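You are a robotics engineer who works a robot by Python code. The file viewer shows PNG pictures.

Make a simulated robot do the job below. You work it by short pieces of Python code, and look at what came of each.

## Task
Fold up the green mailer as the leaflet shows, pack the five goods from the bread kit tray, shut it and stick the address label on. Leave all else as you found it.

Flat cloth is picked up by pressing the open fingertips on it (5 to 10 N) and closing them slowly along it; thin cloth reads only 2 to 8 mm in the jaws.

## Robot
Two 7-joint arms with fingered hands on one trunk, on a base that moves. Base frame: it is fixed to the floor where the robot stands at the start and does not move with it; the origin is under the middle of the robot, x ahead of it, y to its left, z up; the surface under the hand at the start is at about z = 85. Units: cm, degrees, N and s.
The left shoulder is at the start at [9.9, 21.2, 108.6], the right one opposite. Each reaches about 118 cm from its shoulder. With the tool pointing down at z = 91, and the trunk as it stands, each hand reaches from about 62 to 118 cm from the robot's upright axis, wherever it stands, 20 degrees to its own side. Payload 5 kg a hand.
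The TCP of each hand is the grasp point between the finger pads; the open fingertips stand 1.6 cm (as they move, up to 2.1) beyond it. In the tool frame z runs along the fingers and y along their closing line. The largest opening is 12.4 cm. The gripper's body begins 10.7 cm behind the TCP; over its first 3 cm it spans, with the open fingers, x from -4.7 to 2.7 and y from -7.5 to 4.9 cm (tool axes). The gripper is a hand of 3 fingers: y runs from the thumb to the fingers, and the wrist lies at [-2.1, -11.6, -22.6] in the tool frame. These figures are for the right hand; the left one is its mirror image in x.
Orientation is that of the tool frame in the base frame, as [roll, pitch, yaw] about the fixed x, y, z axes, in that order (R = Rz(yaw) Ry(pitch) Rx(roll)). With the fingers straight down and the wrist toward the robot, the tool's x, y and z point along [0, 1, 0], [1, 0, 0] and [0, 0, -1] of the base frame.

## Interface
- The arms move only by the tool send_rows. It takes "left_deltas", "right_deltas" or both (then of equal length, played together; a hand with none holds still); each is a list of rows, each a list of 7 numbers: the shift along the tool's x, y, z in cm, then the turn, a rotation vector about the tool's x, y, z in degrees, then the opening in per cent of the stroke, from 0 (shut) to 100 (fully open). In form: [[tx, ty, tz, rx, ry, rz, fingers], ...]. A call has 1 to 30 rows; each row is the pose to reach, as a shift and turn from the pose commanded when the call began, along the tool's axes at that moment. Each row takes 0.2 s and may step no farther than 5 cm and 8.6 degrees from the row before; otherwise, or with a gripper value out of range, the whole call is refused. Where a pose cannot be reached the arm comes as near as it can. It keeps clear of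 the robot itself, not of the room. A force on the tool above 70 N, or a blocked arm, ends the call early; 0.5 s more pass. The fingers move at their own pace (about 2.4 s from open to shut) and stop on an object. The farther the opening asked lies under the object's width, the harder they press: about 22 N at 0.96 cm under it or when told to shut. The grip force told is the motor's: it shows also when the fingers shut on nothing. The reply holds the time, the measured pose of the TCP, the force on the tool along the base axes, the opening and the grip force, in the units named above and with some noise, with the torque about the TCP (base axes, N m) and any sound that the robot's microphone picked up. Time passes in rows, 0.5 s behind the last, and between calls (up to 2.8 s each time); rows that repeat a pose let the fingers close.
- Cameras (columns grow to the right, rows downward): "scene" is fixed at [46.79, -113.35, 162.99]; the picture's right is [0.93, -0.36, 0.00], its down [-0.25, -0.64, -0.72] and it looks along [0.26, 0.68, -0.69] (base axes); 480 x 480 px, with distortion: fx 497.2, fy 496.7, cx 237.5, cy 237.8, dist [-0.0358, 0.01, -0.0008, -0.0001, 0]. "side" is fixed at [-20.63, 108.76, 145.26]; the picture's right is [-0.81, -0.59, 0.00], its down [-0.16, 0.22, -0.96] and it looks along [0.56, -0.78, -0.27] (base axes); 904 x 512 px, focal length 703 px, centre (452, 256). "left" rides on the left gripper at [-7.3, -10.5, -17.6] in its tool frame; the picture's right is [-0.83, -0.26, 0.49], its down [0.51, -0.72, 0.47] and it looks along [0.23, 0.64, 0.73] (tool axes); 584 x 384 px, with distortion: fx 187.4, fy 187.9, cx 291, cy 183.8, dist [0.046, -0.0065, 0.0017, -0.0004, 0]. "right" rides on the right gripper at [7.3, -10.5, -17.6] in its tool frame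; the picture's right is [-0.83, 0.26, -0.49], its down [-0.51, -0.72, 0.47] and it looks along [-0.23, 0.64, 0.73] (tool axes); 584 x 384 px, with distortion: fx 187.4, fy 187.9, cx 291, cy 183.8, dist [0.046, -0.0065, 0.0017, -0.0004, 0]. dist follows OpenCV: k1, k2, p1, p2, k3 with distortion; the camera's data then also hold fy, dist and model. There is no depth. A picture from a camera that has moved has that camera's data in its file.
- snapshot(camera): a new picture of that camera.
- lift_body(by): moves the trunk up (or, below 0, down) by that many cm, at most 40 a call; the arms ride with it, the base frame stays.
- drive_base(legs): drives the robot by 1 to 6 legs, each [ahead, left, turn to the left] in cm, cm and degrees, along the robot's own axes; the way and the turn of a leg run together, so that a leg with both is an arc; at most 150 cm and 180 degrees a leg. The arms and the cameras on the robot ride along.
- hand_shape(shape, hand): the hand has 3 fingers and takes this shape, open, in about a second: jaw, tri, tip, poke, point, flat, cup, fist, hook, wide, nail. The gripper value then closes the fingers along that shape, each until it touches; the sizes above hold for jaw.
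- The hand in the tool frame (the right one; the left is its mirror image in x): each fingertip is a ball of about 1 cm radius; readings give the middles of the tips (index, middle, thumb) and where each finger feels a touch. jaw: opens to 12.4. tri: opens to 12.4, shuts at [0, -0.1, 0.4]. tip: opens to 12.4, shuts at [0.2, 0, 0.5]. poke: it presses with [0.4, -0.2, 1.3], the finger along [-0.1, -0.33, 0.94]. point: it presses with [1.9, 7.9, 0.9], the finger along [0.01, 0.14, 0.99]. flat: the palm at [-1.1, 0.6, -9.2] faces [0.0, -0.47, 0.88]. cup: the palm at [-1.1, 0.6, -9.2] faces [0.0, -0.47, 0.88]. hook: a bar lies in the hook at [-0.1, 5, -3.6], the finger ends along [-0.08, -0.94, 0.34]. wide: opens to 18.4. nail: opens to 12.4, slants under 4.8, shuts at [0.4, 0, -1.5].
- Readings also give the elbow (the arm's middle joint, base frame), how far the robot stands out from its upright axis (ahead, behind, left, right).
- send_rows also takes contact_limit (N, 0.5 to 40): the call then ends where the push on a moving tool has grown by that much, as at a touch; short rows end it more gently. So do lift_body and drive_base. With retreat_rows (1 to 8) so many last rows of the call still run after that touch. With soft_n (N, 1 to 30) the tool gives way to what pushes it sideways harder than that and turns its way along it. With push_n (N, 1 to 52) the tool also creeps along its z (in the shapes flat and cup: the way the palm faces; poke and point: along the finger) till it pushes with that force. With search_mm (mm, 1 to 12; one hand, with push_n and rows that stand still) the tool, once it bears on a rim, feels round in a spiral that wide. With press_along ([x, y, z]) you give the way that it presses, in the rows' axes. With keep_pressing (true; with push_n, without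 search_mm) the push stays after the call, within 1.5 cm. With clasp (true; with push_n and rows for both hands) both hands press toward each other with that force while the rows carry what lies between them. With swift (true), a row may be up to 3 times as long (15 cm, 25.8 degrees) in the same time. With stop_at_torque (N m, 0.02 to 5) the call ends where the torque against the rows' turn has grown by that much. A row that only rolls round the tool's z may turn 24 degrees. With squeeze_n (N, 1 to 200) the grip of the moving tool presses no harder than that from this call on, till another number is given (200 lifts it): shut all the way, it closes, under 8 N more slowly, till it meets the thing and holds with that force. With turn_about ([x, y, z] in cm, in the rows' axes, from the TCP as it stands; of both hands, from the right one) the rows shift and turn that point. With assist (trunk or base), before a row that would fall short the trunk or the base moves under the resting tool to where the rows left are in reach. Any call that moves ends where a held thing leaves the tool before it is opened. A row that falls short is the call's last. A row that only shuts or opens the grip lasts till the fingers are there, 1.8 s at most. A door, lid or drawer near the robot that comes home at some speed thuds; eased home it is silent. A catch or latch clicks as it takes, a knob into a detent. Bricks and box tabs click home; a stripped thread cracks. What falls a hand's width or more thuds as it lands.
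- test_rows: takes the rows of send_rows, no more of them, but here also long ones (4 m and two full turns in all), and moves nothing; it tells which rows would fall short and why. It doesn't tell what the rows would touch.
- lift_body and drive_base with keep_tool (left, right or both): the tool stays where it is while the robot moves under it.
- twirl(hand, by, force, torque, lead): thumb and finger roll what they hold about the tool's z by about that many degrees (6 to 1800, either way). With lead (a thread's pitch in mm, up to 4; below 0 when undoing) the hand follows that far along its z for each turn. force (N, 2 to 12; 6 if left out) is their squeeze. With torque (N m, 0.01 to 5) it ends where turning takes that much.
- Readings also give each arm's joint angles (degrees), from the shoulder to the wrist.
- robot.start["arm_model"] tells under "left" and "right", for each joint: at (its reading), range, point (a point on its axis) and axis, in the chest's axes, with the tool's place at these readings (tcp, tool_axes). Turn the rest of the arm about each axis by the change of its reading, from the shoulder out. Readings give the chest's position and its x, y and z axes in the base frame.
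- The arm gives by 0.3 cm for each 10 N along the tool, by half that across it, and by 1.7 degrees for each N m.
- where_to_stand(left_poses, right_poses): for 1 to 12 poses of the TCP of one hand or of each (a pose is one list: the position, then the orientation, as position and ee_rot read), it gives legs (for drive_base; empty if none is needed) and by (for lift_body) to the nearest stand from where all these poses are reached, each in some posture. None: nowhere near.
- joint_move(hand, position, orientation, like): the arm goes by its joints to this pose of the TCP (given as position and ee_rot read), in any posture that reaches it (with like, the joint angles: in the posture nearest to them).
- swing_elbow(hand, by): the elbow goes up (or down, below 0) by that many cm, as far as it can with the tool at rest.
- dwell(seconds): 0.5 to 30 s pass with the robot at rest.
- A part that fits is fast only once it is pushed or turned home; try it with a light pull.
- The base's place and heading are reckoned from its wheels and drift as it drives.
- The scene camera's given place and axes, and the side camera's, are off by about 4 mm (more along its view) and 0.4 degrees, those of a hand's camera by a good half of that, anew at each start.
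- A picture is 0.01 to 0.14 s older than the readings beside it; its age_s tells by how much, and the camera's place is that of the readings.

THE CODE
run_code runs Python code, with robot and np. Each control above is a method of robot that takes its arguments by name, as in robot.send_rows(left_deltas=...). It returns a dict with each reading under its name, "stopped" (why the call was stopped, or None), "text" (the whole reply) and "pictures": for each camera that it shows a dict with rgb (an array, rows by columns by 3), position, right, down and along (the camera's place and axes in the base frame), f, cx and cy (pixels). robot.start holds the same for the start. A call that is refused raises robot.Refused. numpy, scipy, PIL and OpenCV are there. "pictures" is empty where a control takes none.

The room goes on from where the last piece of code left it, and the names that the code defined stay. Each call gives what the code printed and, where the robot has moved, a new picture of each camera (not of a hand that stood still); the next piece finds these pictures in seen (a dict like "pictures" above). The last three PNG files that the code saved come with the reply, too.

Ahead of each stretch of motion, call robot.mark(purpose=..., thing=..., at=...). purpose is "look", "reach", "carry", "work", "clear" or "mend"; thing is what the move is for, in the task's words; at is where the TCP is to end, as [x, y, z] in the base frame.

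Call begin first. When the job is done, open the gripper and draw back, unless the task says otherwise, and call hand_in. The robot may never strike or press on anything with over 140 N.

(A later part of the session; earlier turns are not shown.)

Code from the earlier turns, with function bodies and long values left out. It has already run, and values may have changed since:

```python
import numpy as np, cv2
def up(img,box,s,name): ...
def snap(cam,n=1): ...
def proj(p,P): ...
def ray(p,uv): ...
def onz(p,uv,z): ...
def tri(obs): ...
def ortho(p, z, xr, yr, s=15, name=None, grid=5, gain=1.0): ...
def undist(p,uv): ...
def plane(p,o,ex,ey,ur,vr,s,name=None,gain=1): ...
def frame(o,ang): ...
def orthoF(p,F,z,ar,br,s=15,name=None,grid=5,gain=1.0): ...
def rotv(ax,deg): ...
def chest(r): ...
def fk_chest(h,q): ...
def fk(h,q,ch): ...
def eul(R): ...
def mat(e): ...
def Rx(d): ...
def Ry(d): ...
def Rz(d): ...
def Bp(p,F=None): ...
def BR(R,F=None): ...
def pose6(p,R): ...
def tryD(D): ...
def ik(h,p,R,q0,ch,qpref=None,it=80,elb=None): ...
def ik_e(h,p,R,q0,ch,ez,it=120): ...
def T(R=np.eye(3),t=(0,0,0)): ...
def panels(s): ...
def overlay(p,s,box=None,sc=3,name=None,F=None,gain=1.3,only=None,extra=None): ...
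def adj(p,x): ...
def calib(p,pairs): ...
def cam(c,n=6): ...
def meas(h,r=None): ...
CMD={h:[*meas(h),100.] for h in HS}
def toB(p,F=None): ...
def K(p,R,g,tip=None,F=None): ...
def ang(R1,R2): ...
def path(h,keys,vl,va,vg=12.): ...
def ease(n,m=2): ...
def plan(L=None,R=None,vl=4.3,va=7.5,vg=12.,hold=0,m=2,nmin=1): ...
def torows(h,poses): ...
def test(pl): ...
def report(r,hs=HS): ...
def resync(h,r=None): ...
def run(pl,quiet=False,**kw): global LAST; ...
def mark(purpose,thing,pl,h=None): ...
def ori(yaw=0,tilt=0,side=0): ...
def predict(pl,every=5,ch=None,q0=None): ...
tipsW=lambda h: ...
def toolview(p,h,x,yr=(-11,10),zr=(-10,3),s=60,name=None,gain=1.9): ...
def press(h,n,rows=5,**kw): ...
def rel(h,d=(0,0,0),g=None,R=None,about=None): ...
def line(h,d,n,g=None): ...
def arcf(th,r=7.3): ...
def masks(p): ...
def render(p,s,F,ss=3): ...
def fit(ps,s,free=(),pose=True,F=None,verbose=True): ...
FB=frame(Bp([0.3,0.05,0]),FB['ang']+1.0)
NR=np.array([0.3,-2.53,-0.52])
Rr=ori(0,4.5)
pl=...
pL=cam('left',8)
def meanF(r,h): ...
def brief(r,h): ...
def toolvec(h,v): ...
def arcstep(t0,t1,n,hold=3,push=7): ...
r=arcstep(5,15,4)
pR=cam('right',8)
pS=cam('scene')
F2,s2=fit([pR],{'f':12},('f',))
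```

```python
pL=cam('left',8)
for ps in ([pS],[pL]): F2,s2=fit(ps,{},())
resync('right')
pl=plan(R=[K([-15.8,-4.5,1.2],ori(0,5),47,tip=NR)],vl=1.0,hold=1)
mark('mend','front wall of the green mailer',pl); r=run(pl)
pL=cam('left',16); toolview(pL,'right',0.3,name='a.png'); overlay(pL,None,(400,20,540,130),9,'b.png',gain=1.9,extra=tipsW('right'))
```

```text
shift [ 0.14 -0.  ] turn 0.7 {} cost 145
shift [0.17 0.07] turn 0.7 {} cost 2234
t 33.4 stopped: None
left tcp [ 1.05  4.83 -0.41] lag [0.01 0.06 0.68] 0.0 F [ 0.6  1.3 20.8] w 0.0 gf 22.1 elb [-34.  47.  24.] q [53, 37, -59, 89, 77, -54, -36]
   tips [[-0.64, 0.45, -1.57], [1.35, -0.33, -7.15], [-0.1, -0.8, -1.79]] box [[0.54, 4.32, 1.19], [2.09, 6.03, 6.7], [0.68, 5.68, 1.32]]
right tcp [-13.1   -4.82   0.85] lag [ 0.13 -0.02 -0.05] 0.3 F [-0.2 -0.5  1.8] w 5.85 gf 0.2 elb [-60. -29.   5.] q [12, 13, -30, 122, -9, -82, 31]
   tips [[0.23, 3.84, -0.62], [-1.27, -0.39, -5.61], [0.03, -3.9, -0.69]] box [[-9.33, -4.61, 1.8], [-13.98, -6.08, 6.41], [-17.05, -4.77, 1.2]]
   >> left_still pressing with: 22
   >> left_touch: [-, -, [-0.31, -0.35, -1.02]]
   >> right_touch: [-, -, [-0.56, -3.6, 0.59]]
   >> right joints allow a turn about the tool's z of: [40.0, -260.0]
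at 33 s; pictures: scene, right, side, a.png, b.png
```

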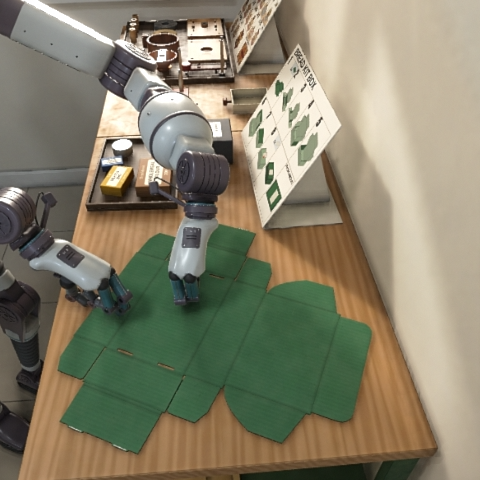

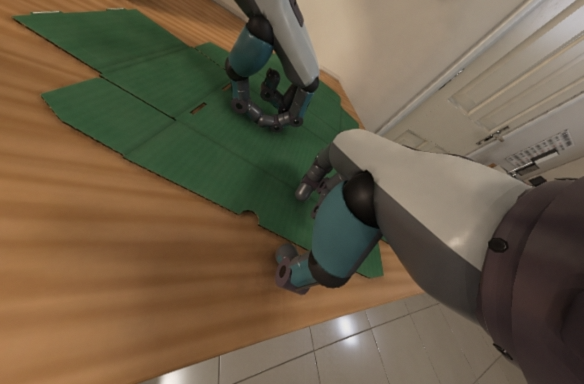

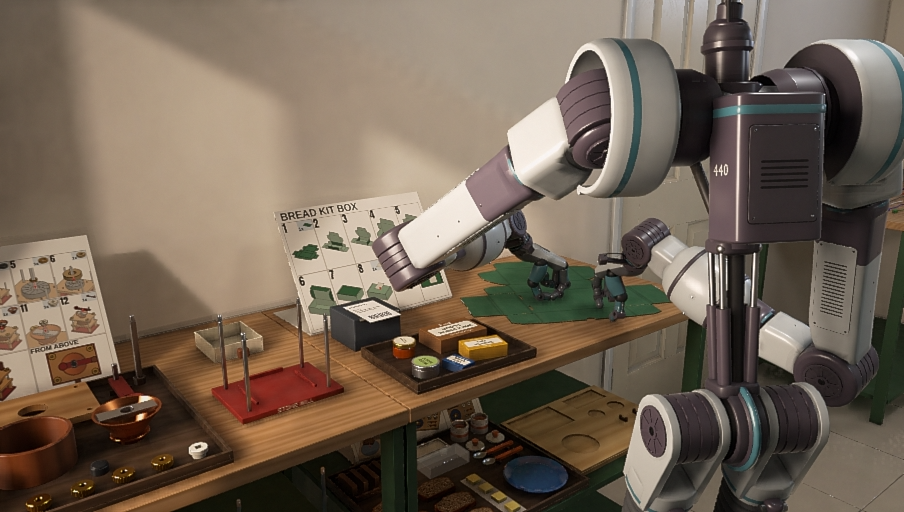

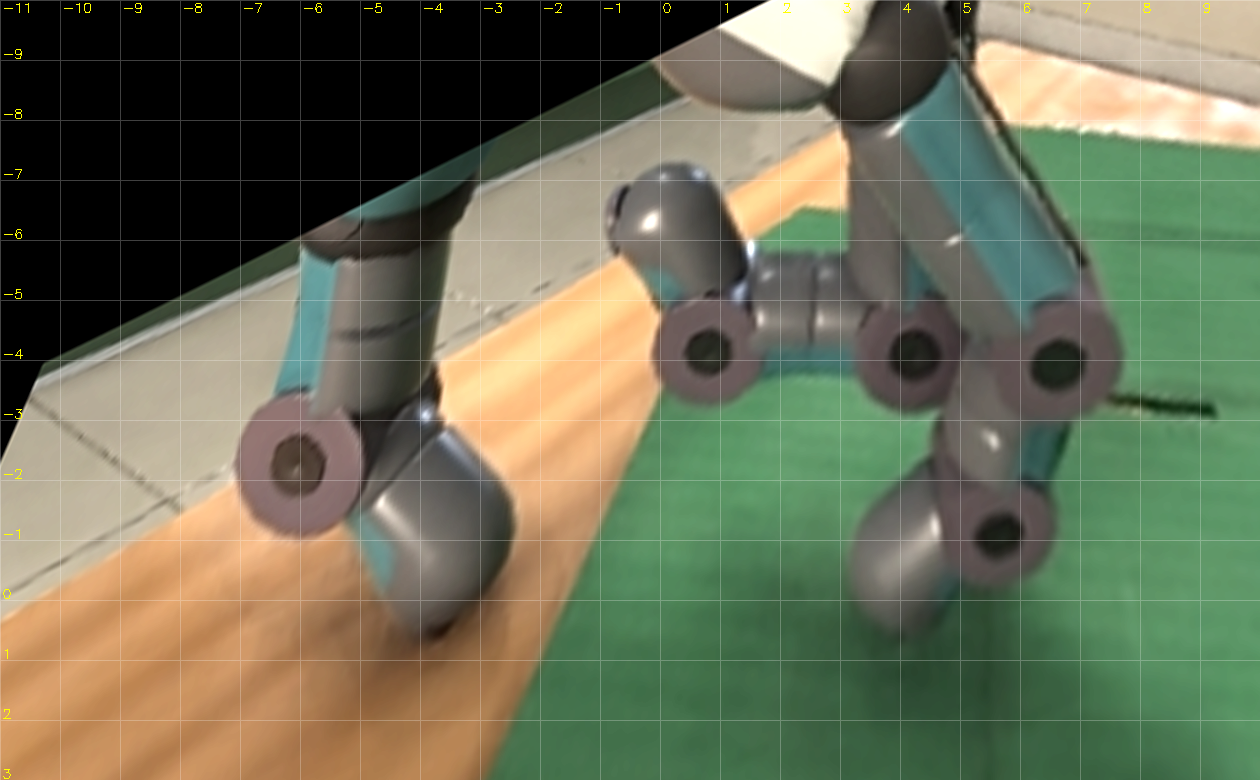

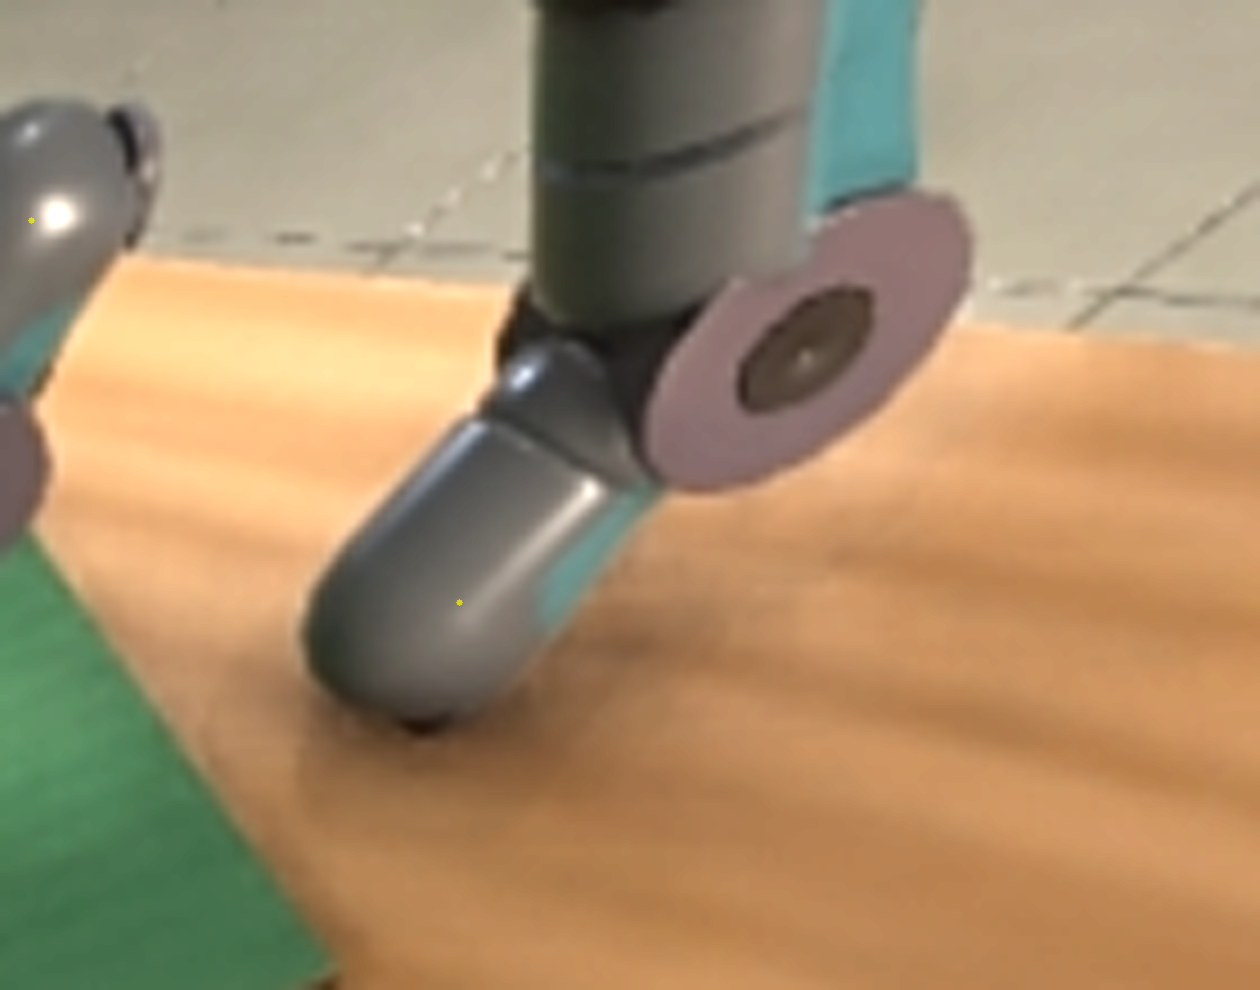

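```python
FB=frame(Bp([0.16,0.03,0]),FB['ang']+0.7)
resync('right')
NC=np.array([-0.56,-3.6,0.59]); Rr=ori(36,19)
pl=plan(R=[K([-16.3,-4.2,0.6],ori(18,12),47,tip=NC),K([-15.8,-2.8,0.1],Rr,47,tip=NC)],vl=1.5)
predict(pl,10)
mark('mend','front wall of the green mailer',pl); r=run(pl,quiet=True); brief(r,'right')
def tipB(h,t): p,R=meas(h); return toB(p+R@np.array(t))
print(tipB('right',NC))
pl={'right':[K([a,-2.8,-0.22],Rr,47,tip=NC) for a in (-15.7,-15.5,-15.3,-15.1,-14.9,-14.7,-14.7,-14.7)]}; r=run(pl,quiet=True); brief(r,'right'); brief(r,'left'); print(tipB('right',NC),r['right_fingertips'])
pL=cam('left',16); overlay(pL,{},(380,30,540,170),7,'b.png',gain=1.9)
pR=cam('right',12); overlay(pR,{},(200,200,380,340),7,'a.png',gain=1.9)
```

```text
right 7 tcp [-13.5  -0.5   1.8] q [ 16.  29. -36. 121.  20. -51.  10.] elb [-59. -42.  10.] wr [-27. -13.  19.] 
right tcp [-13.51  -0.45   1.69] F [-1.  -0.2 -0.1] mean None idx [-10.87, 1.76, 3.52] thumb [-16.92, -2.77, 1.11] touch None w 5.83  []
[-15.78607481  -2.78879607  -0.0323278 ]
right tcp [-12.55  -0.6    1.7 ] F [-1.9 -0.1  2.2] mean [-1.61 -0.03  2.24] idx [-9.9, 1.6, 3.52] thumb [-15.96, -2.92, 1.13] touch [None, None, [-0.25, -3.7, 0.54]] w 5.85  []
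left tcp [ 0.96  4.78 -0.42] F [-0.   3.6 22.8] mean [-0.46  3.33 23.76] idx [0.44, 4.28, 1.18] thumb [0.6, 5.64, 1.31] touch [None, None, [-0.37, -0.43, -1.01]] w 0.0  []
[-14.82151774  -2.94142584  -0.01769956] [[0.23, 3.84, -0.62], [-1.27, -0.39, -5.61], [0.12, -4.09, -0.79]]
at 37 s; pictures: scene, right, side, b.png, a.png
```

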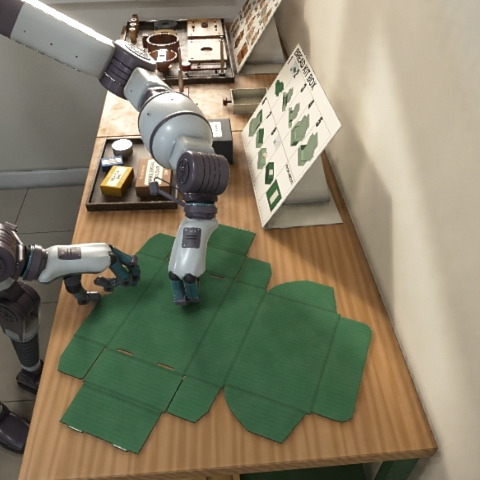

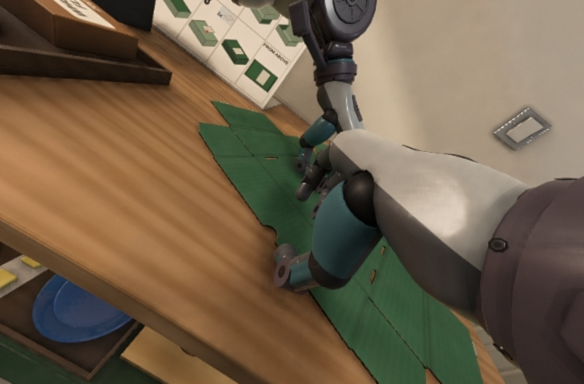

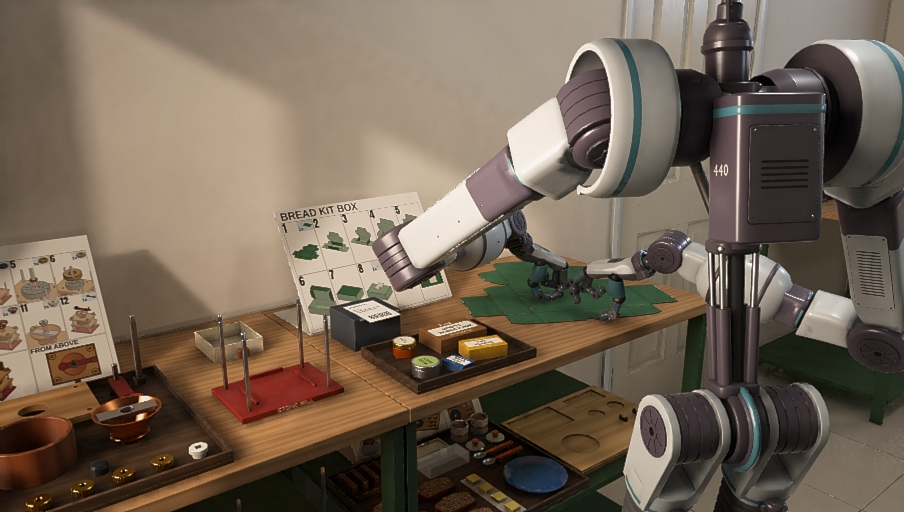

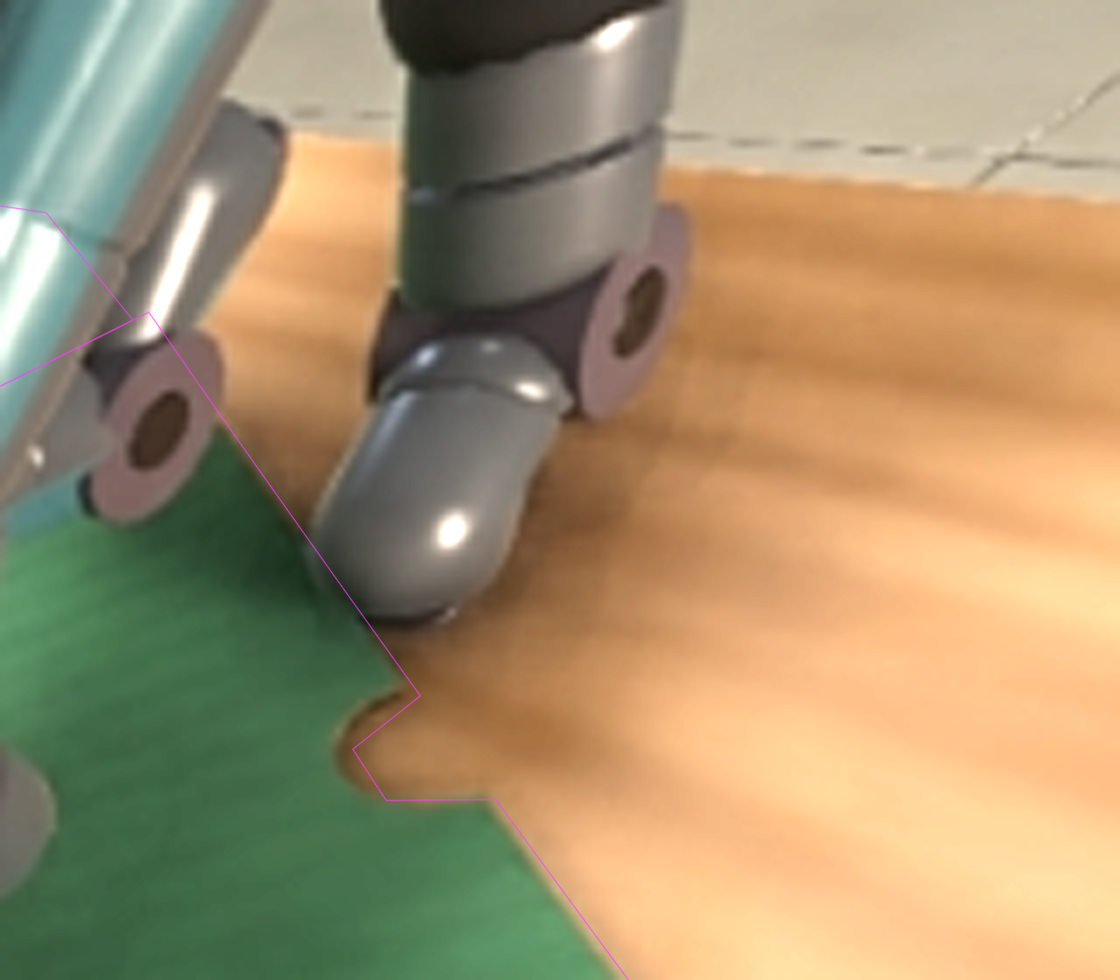

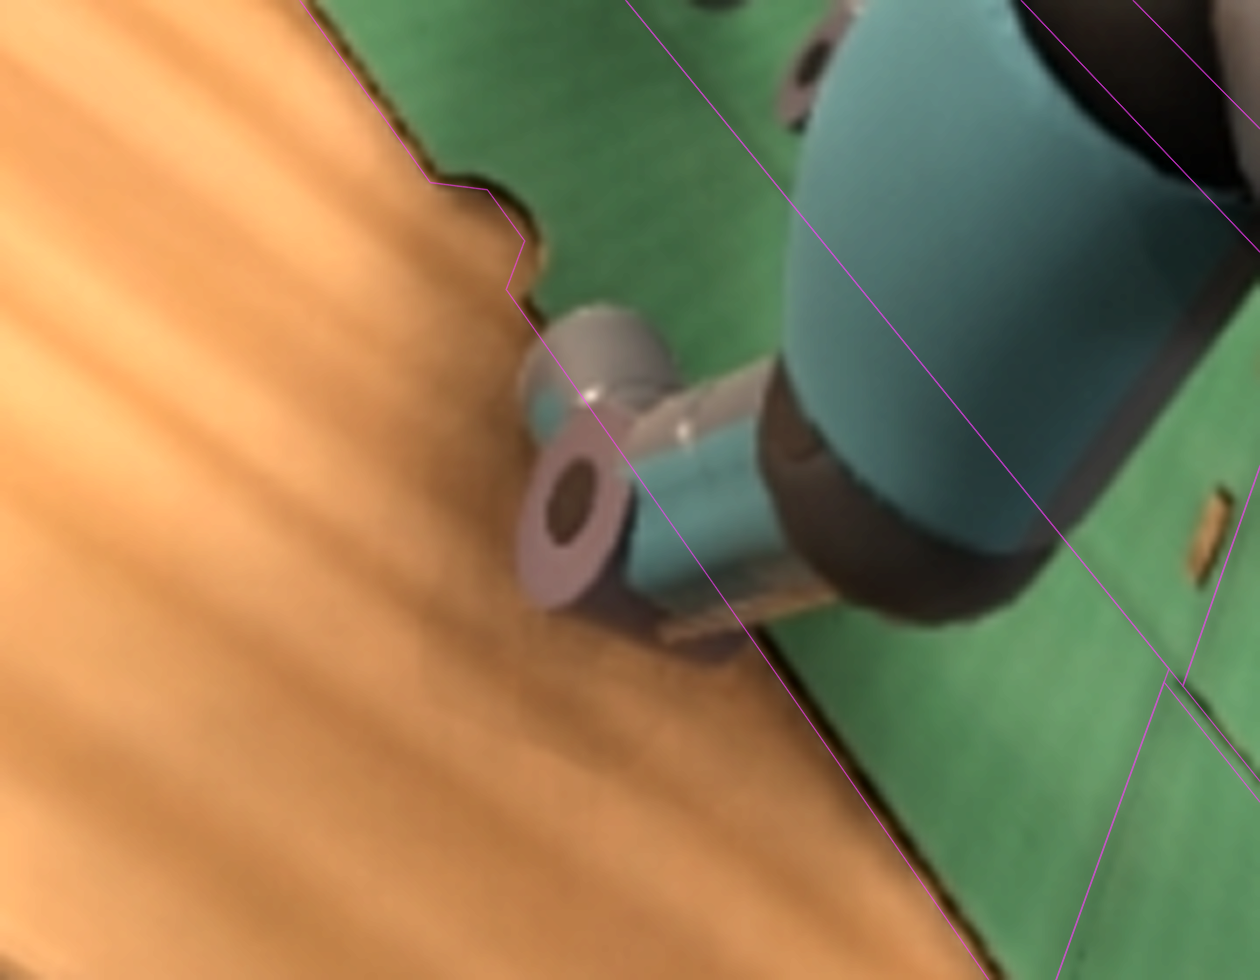

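```python
pl={'right':[K([a,-2.8,-0.22],Rr,47,tip=NC) for a in (-14.55,-14.4,-14.3,-14.3,-14.3)]}; r=run(pl,quiet=True); brief(r,'right'); brief(r,'left'); print(tipB('right',NC),r['right_fingertips'])
pL=cam('left',16); overlay(pL,{},(380,30,540,170),7,'b.png',gain=1.9)
```

```text
right tcp [-12.4   -0.48   1.74] F [-6.6 -3.5  6.3] mean [-5.69 -2.13  5.41] idx [-9.75, 1.73, 3.55] thumb [-15.79, -2.78, 1.07] touch [None, None, [-0.36, -3.89, 0.47]] w 5.87  []
left tcp [ 0.96  4.78 -0.42] F [ 0.3  3.9 22.1] mean [ 0.5   3.1  22.16] idx [0.44, 4.27, 1.18] thumb [0.6, 5.64, 1.31] touch [None, None, [-0.38, -0.39, -1.06]] w 0.0  []
[-14.67396863  -2.82970788   0.03354311] [[0.23, 3.84, -0.62], [-1.27, -0.39, -5.61], [0.13, -4.1, -0.67]]
at 39 s; pictures: scene, side, b.png
```

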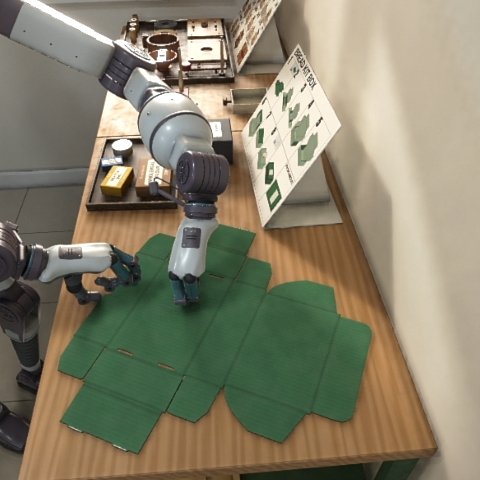

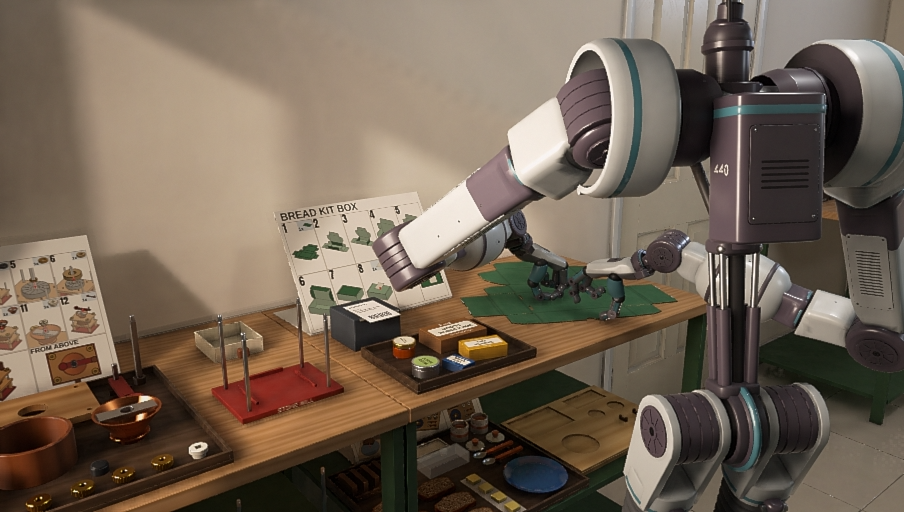

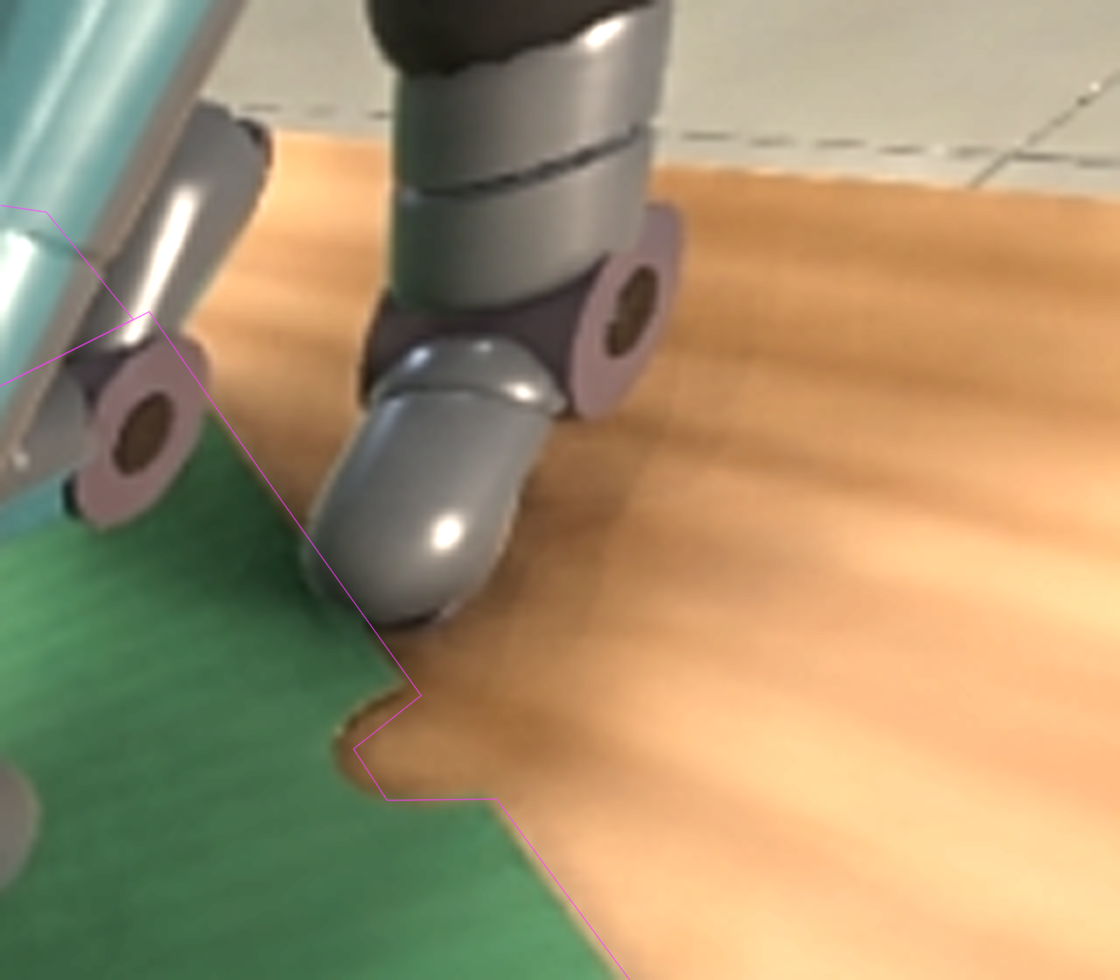

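```python
robot.mark(purpose='work',thing='front wall of the green mailer',at=[round(float(x),1) for x in Bp([-12,-0.5,3])])
def wallpt(t,r=6.55,b=-2.8): t=np.radians(t); return [-7.9-r*np.cos(t),b,r*np.sin(t)]
pl={'right':[K(wallpt(t),Rr,47,tip=NC) for t in (0.5,3,6,9,12,12,12,12)]}; r=run(pl,quiet=True); brief(r,'right'); brief(r,'left'); print(tipB('right',NC),r['right_fingertips'])
pR=cam('right',8); F2,s2=fit([pR],{'f':9},('f',),pose=False); overlay(pR,s2,(150,60,480,384),3.2,'a.png',gain=1.7,F=F2)
```

```text
right tcp [-12.28  -0.48   3.01] F [-7.3 -1.4 -2.5] mean [-7.63 -1.97 -2.07] idx [-9.62, 1.72, 4.83] thumb [-15.69, -2.82, 2.39] touch [None, None, [-0.35, -4.01, 0.24]] w 5.87  []
left tcp [ 1.05  4.63 -0.44] F [ 0.8  3.3 21.8] mean [ 0.4   2.85 21.44] idx [0.53, 4.12, 1.16] thumb [0.69, 5.48, 1.29] touch [None, None, [-0.37, -0.4, -1.0]] w 0.0  []
[-14.56096085  -2.81392911   1.29230044] [[0.23, 3.84, -0.62], [-1.27, -0.39, -5.61], [0.09, -4.12, -0.75]]
shift [0. 0.] turn 0.0 {'f': np.float64(12.5)} cost 478
at 41 s; pictures: scene, right, side, a.png
```

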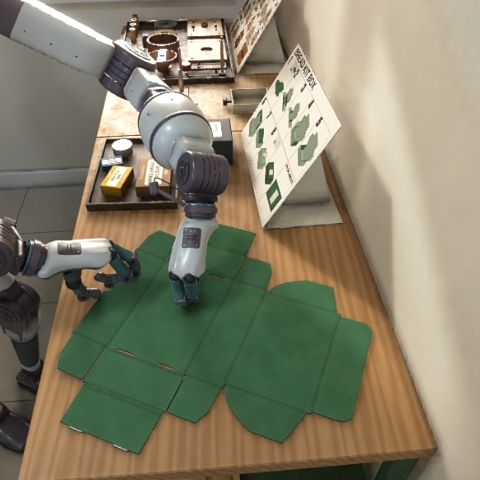

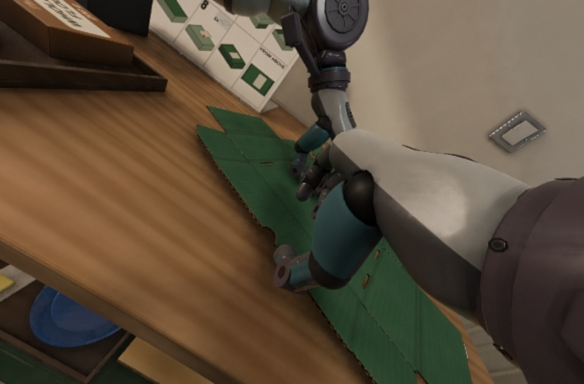

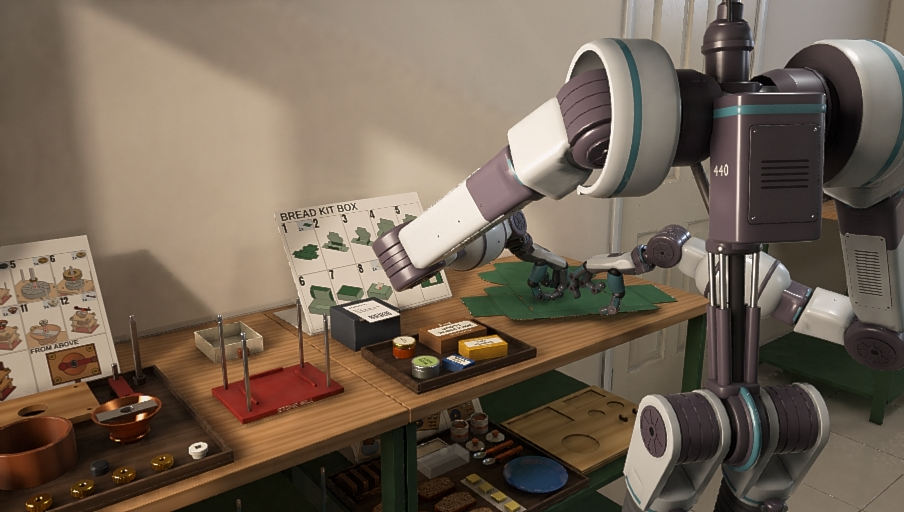

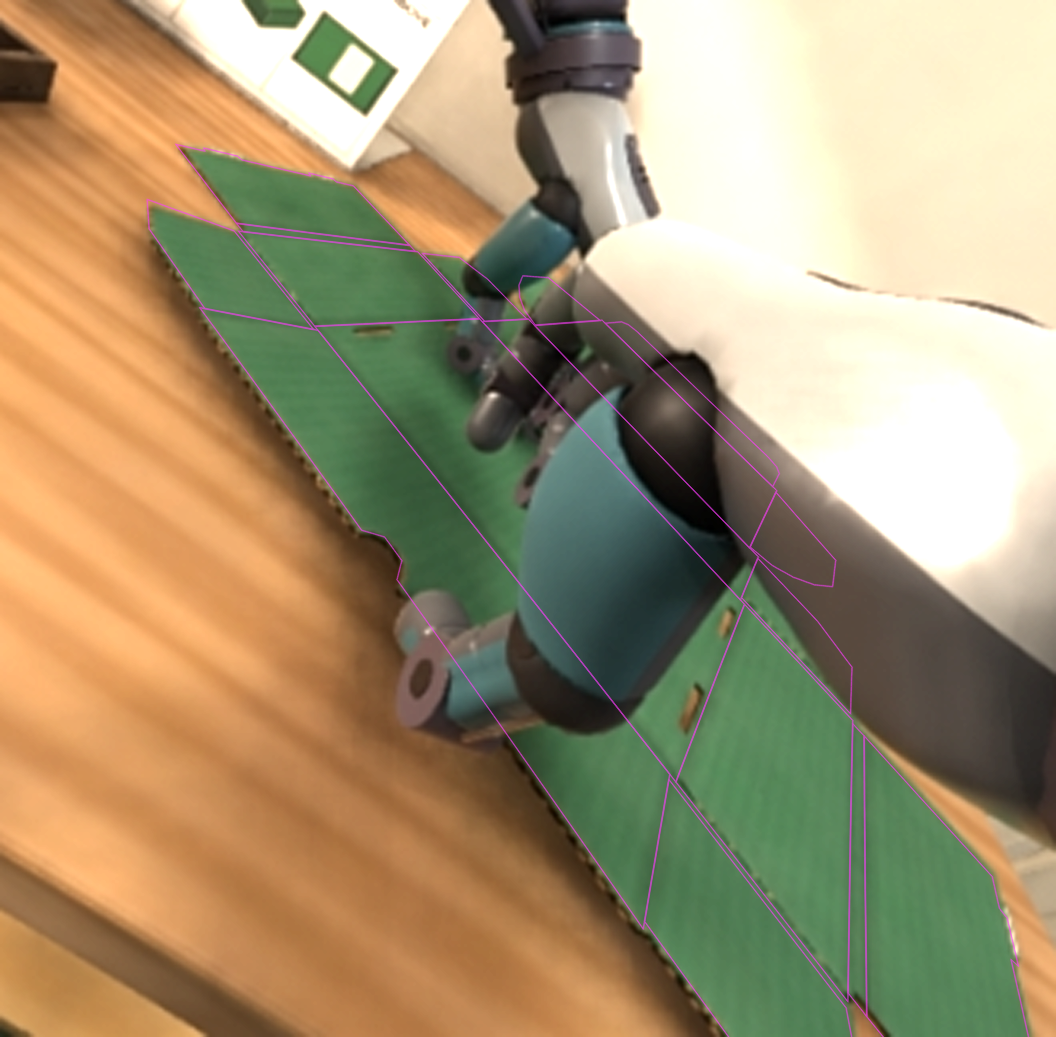

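```python
pl={'right':[K(wallpt(t,rr),ori(y,19),47,tip=NC) for t,rr,y in ((15,6.55,36),(20,6.55,36),(26,6.55,36),(32,6.55,35),(38,6.55,33),(44,6.55,30),(48,6.55,28),(48,6.55,28),(48,6.55,28),(48,6.55,28))]}
mark('work','front wall of the green mailer',pl)
r=run(pl,quiet=True); brief(r,'right'); brief(r,'left'); print(tipB('right',NC),r['right_fingertips'])
pR=cam('right',8); pL=cam('left',8); pS=cam('scene'); F2,s2=fit([pS],{'f':45},('f',)); overlay(pR,s2,(150,60,480,384),3.2,'a.png',gain=1.7,F=F2); overlay(pL,s2,(250,0,584,384),3,'b.png',gain=1.7,F=F2)
```

```text
right tcp [-9.91 -0.89  6.57] F [-6.1 -3.4  0.1] mean [-6.66 -3.16  0.63] idx [-6.99, 0.93, 8.4] thumb [-13.45, -2.74, 6.09] touch [None, None, [-0.44, -3.61, 0.33]] w 5.8  []
left tcp [ 1.1   4.6  -0.45] F [ 3.3  1.6 22.2] mean [ 4.14  1.55 22.36] idx [0.59, 4.09, 1.15] thumb [0.74, 5.46, 1.28] touch [None, None, [-0.37, -0.42, -0.97]] w 0.0  []
[-12.4765396   -2.9056762    4.84668694] [[0.23, 3.84, -0.62], [-1.27, -0.39, -5.61], [0.04, -3.94, -0.84]]
shift [ 0.11 -0.11] turn 0.46 {'f': np.float64(49.2)} cost 152
at 43 s; pictures: scene, right, side, a.png, b.png
```

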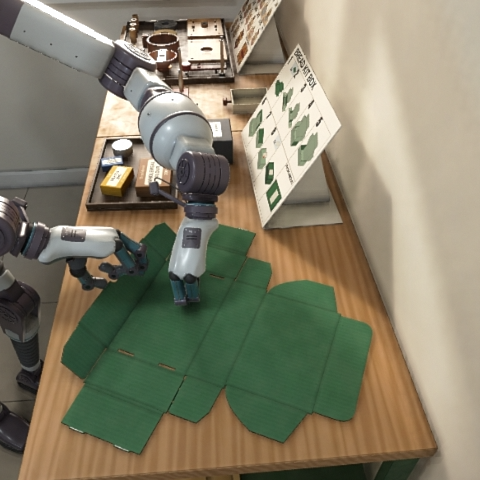

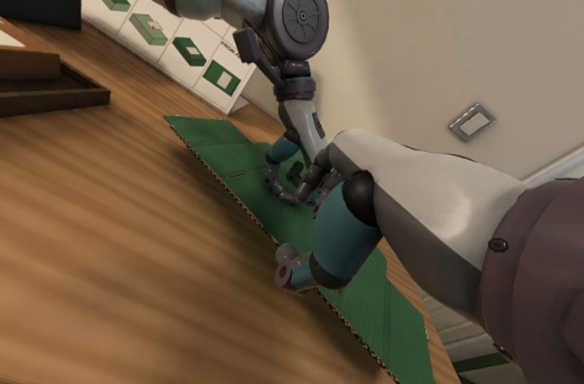

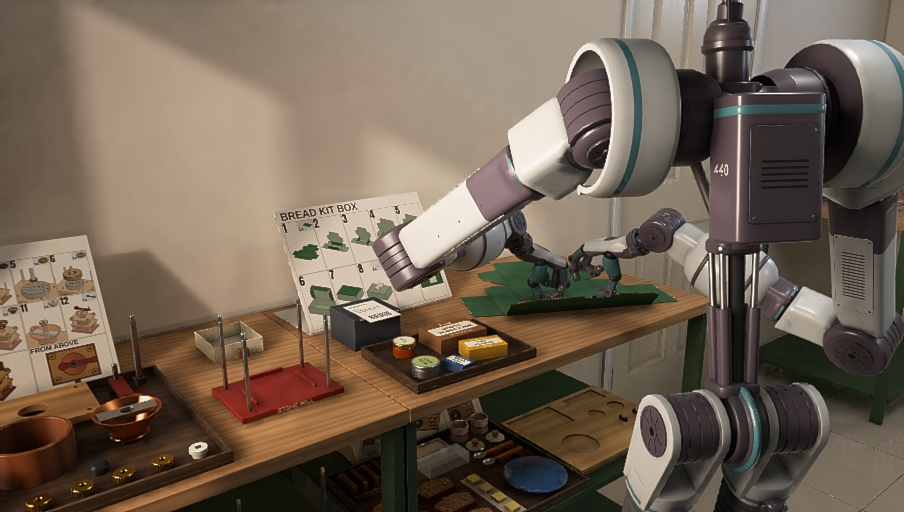

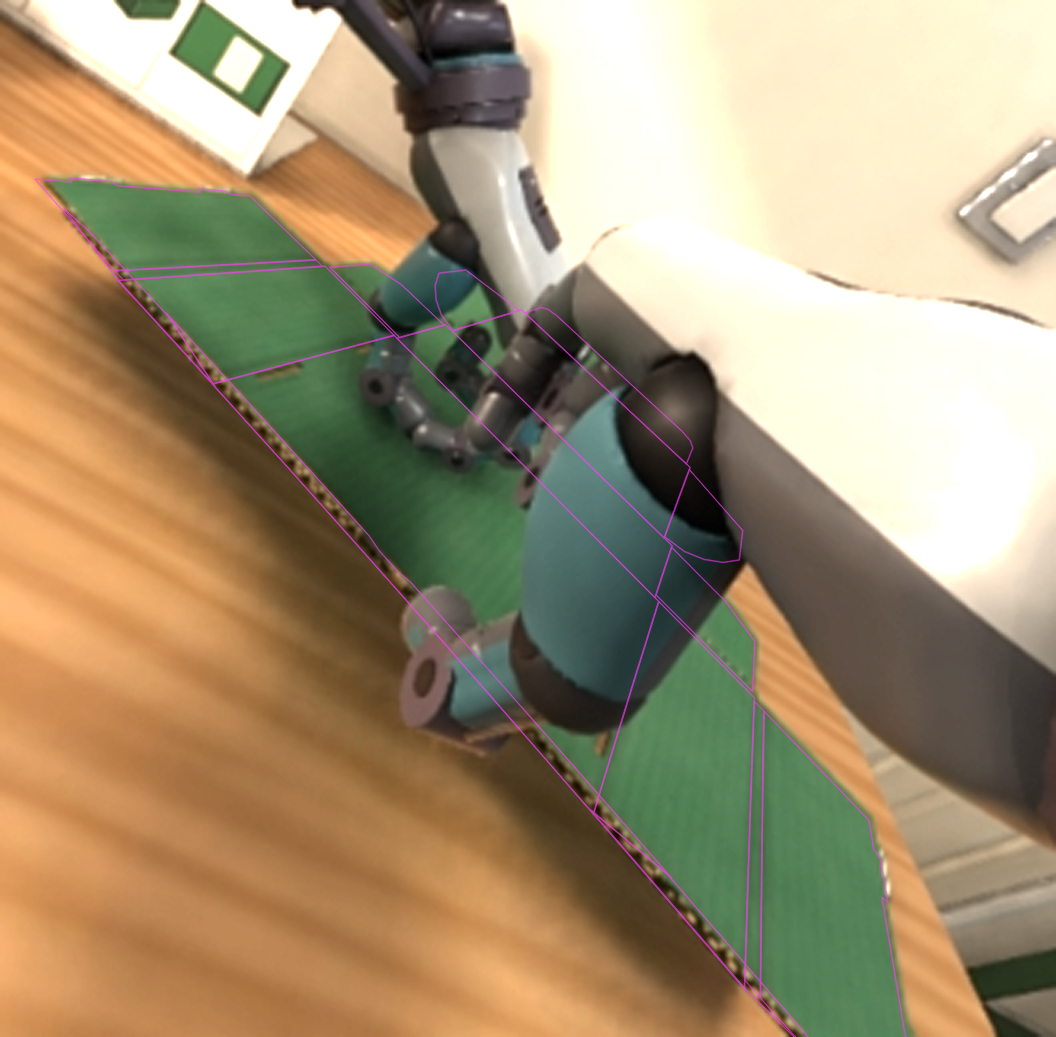

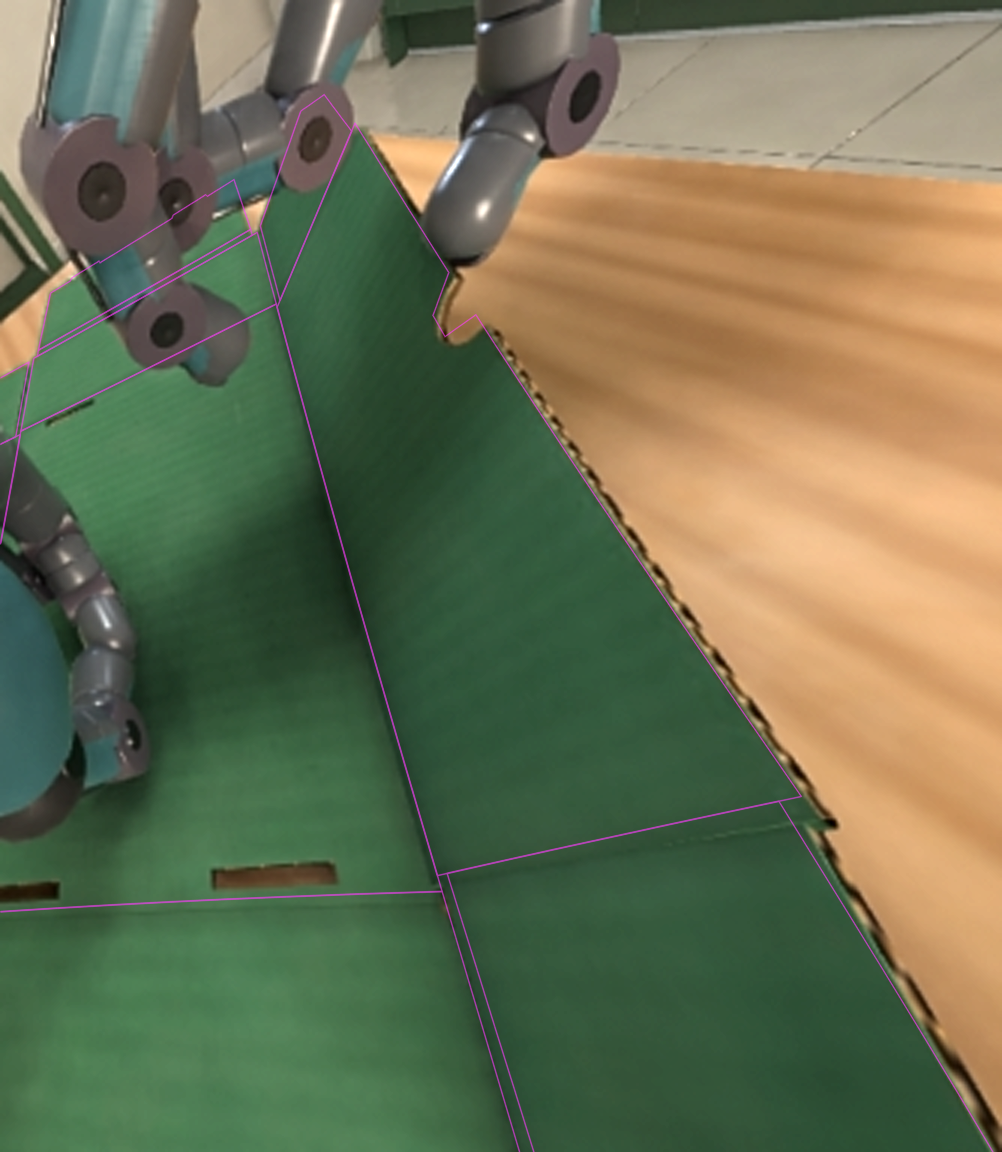

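```python
FB=frame(Bp([0.11,-0.08,0]),FB['ang']+0.4)
keys=[K(wallpt(t,rr,b),ori(y,19),47,tip=NC) for t,rr,y,b in ((58,6.6,20,-3.0),(70,6.6,10,-3.3),(82,6.55,1,-3.8),(94,6.35,-6,-4.3),(105,6.1,-10,-4.7))]
pl=plan(R=keys,vl=0.9,va=5,hold=3,m=1); predict(pl,6); test(pl)
mark('work','front wall of the green mailer',pl)
r=run(pl,quiet=True); brief(r,'right'); brief(r,'left'); print(tipB('right',NC),r['right_fingertips'])
pL=cam('left',8); pS=cam('scene'); F2,s2=fit([pS],{'f':103},('f',)); overlay(pS,s2,(20,180,300,470),3.5,'a.png',gain=1.4,F=F2); overlay(pL,s2,(200,0,584,384),2.7,'b.png',gain=1.7,F=F2)
```

```text
right 5 tcp [-6.2 -2.8  8.2] q [ 18.  13. -30. 122.  -9. -72.  28.] elb [-57. -28.   6.] wr [-24.  -6.  26.] 
right 11 tcp [-3.1 -4.7  7.6] q [ 19.   6. -29. 117. -22. -76.  35.] elb [-56. -23.   5.] wr [-21.  -4.  25.] 
right 13 tcp [-3.1 -4.7  7.6] q [ 19.   6. -29. 117. -22. -76.  35.] elb [-56. -23.   5.] wr [-21.  -4.  25.] 
n 14 test: every row is in reach
right fingertips at the last pose, as now bent (base frame): [[54.1, -54.9, 94.4], [49.4, -51.4, 97.7], [49.3, -49.2, 92.0]]
right tcp [-3.08 -4.73  7.55] F [-3.5  0.   0.3] mean [-3.26  0.21  0.89] idx [0.34, -5.1, 9.39] thumb [-7.04, -3.97, 6.93] touch [None, None, [0.37, -3.24, -0.08]] w 5.86  []
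left tcp [ 1.02  4.68 -0.45] F [ 3.3  2.4 21.8] mean [ 3.35  1.94 22.14] idx [0.5, 4.18, 1.15] thumb [0.67, 5.54, 1.28] touch [None, None, [-0.41, -0.39, -1.03]] w 0.0  []
[-6.34049756 -4.72763862  5.81912394] [[0.23, 3.84, -0.62], [-1.27, -0.39, -5.61], [0.07, -4.01, -0.73]]
shift [-0.    0.01] turn 0.01 {'f': np.float64(107.7)} cost 117
at 46 s; pictures: scene, right, side, a.png, b.png
```

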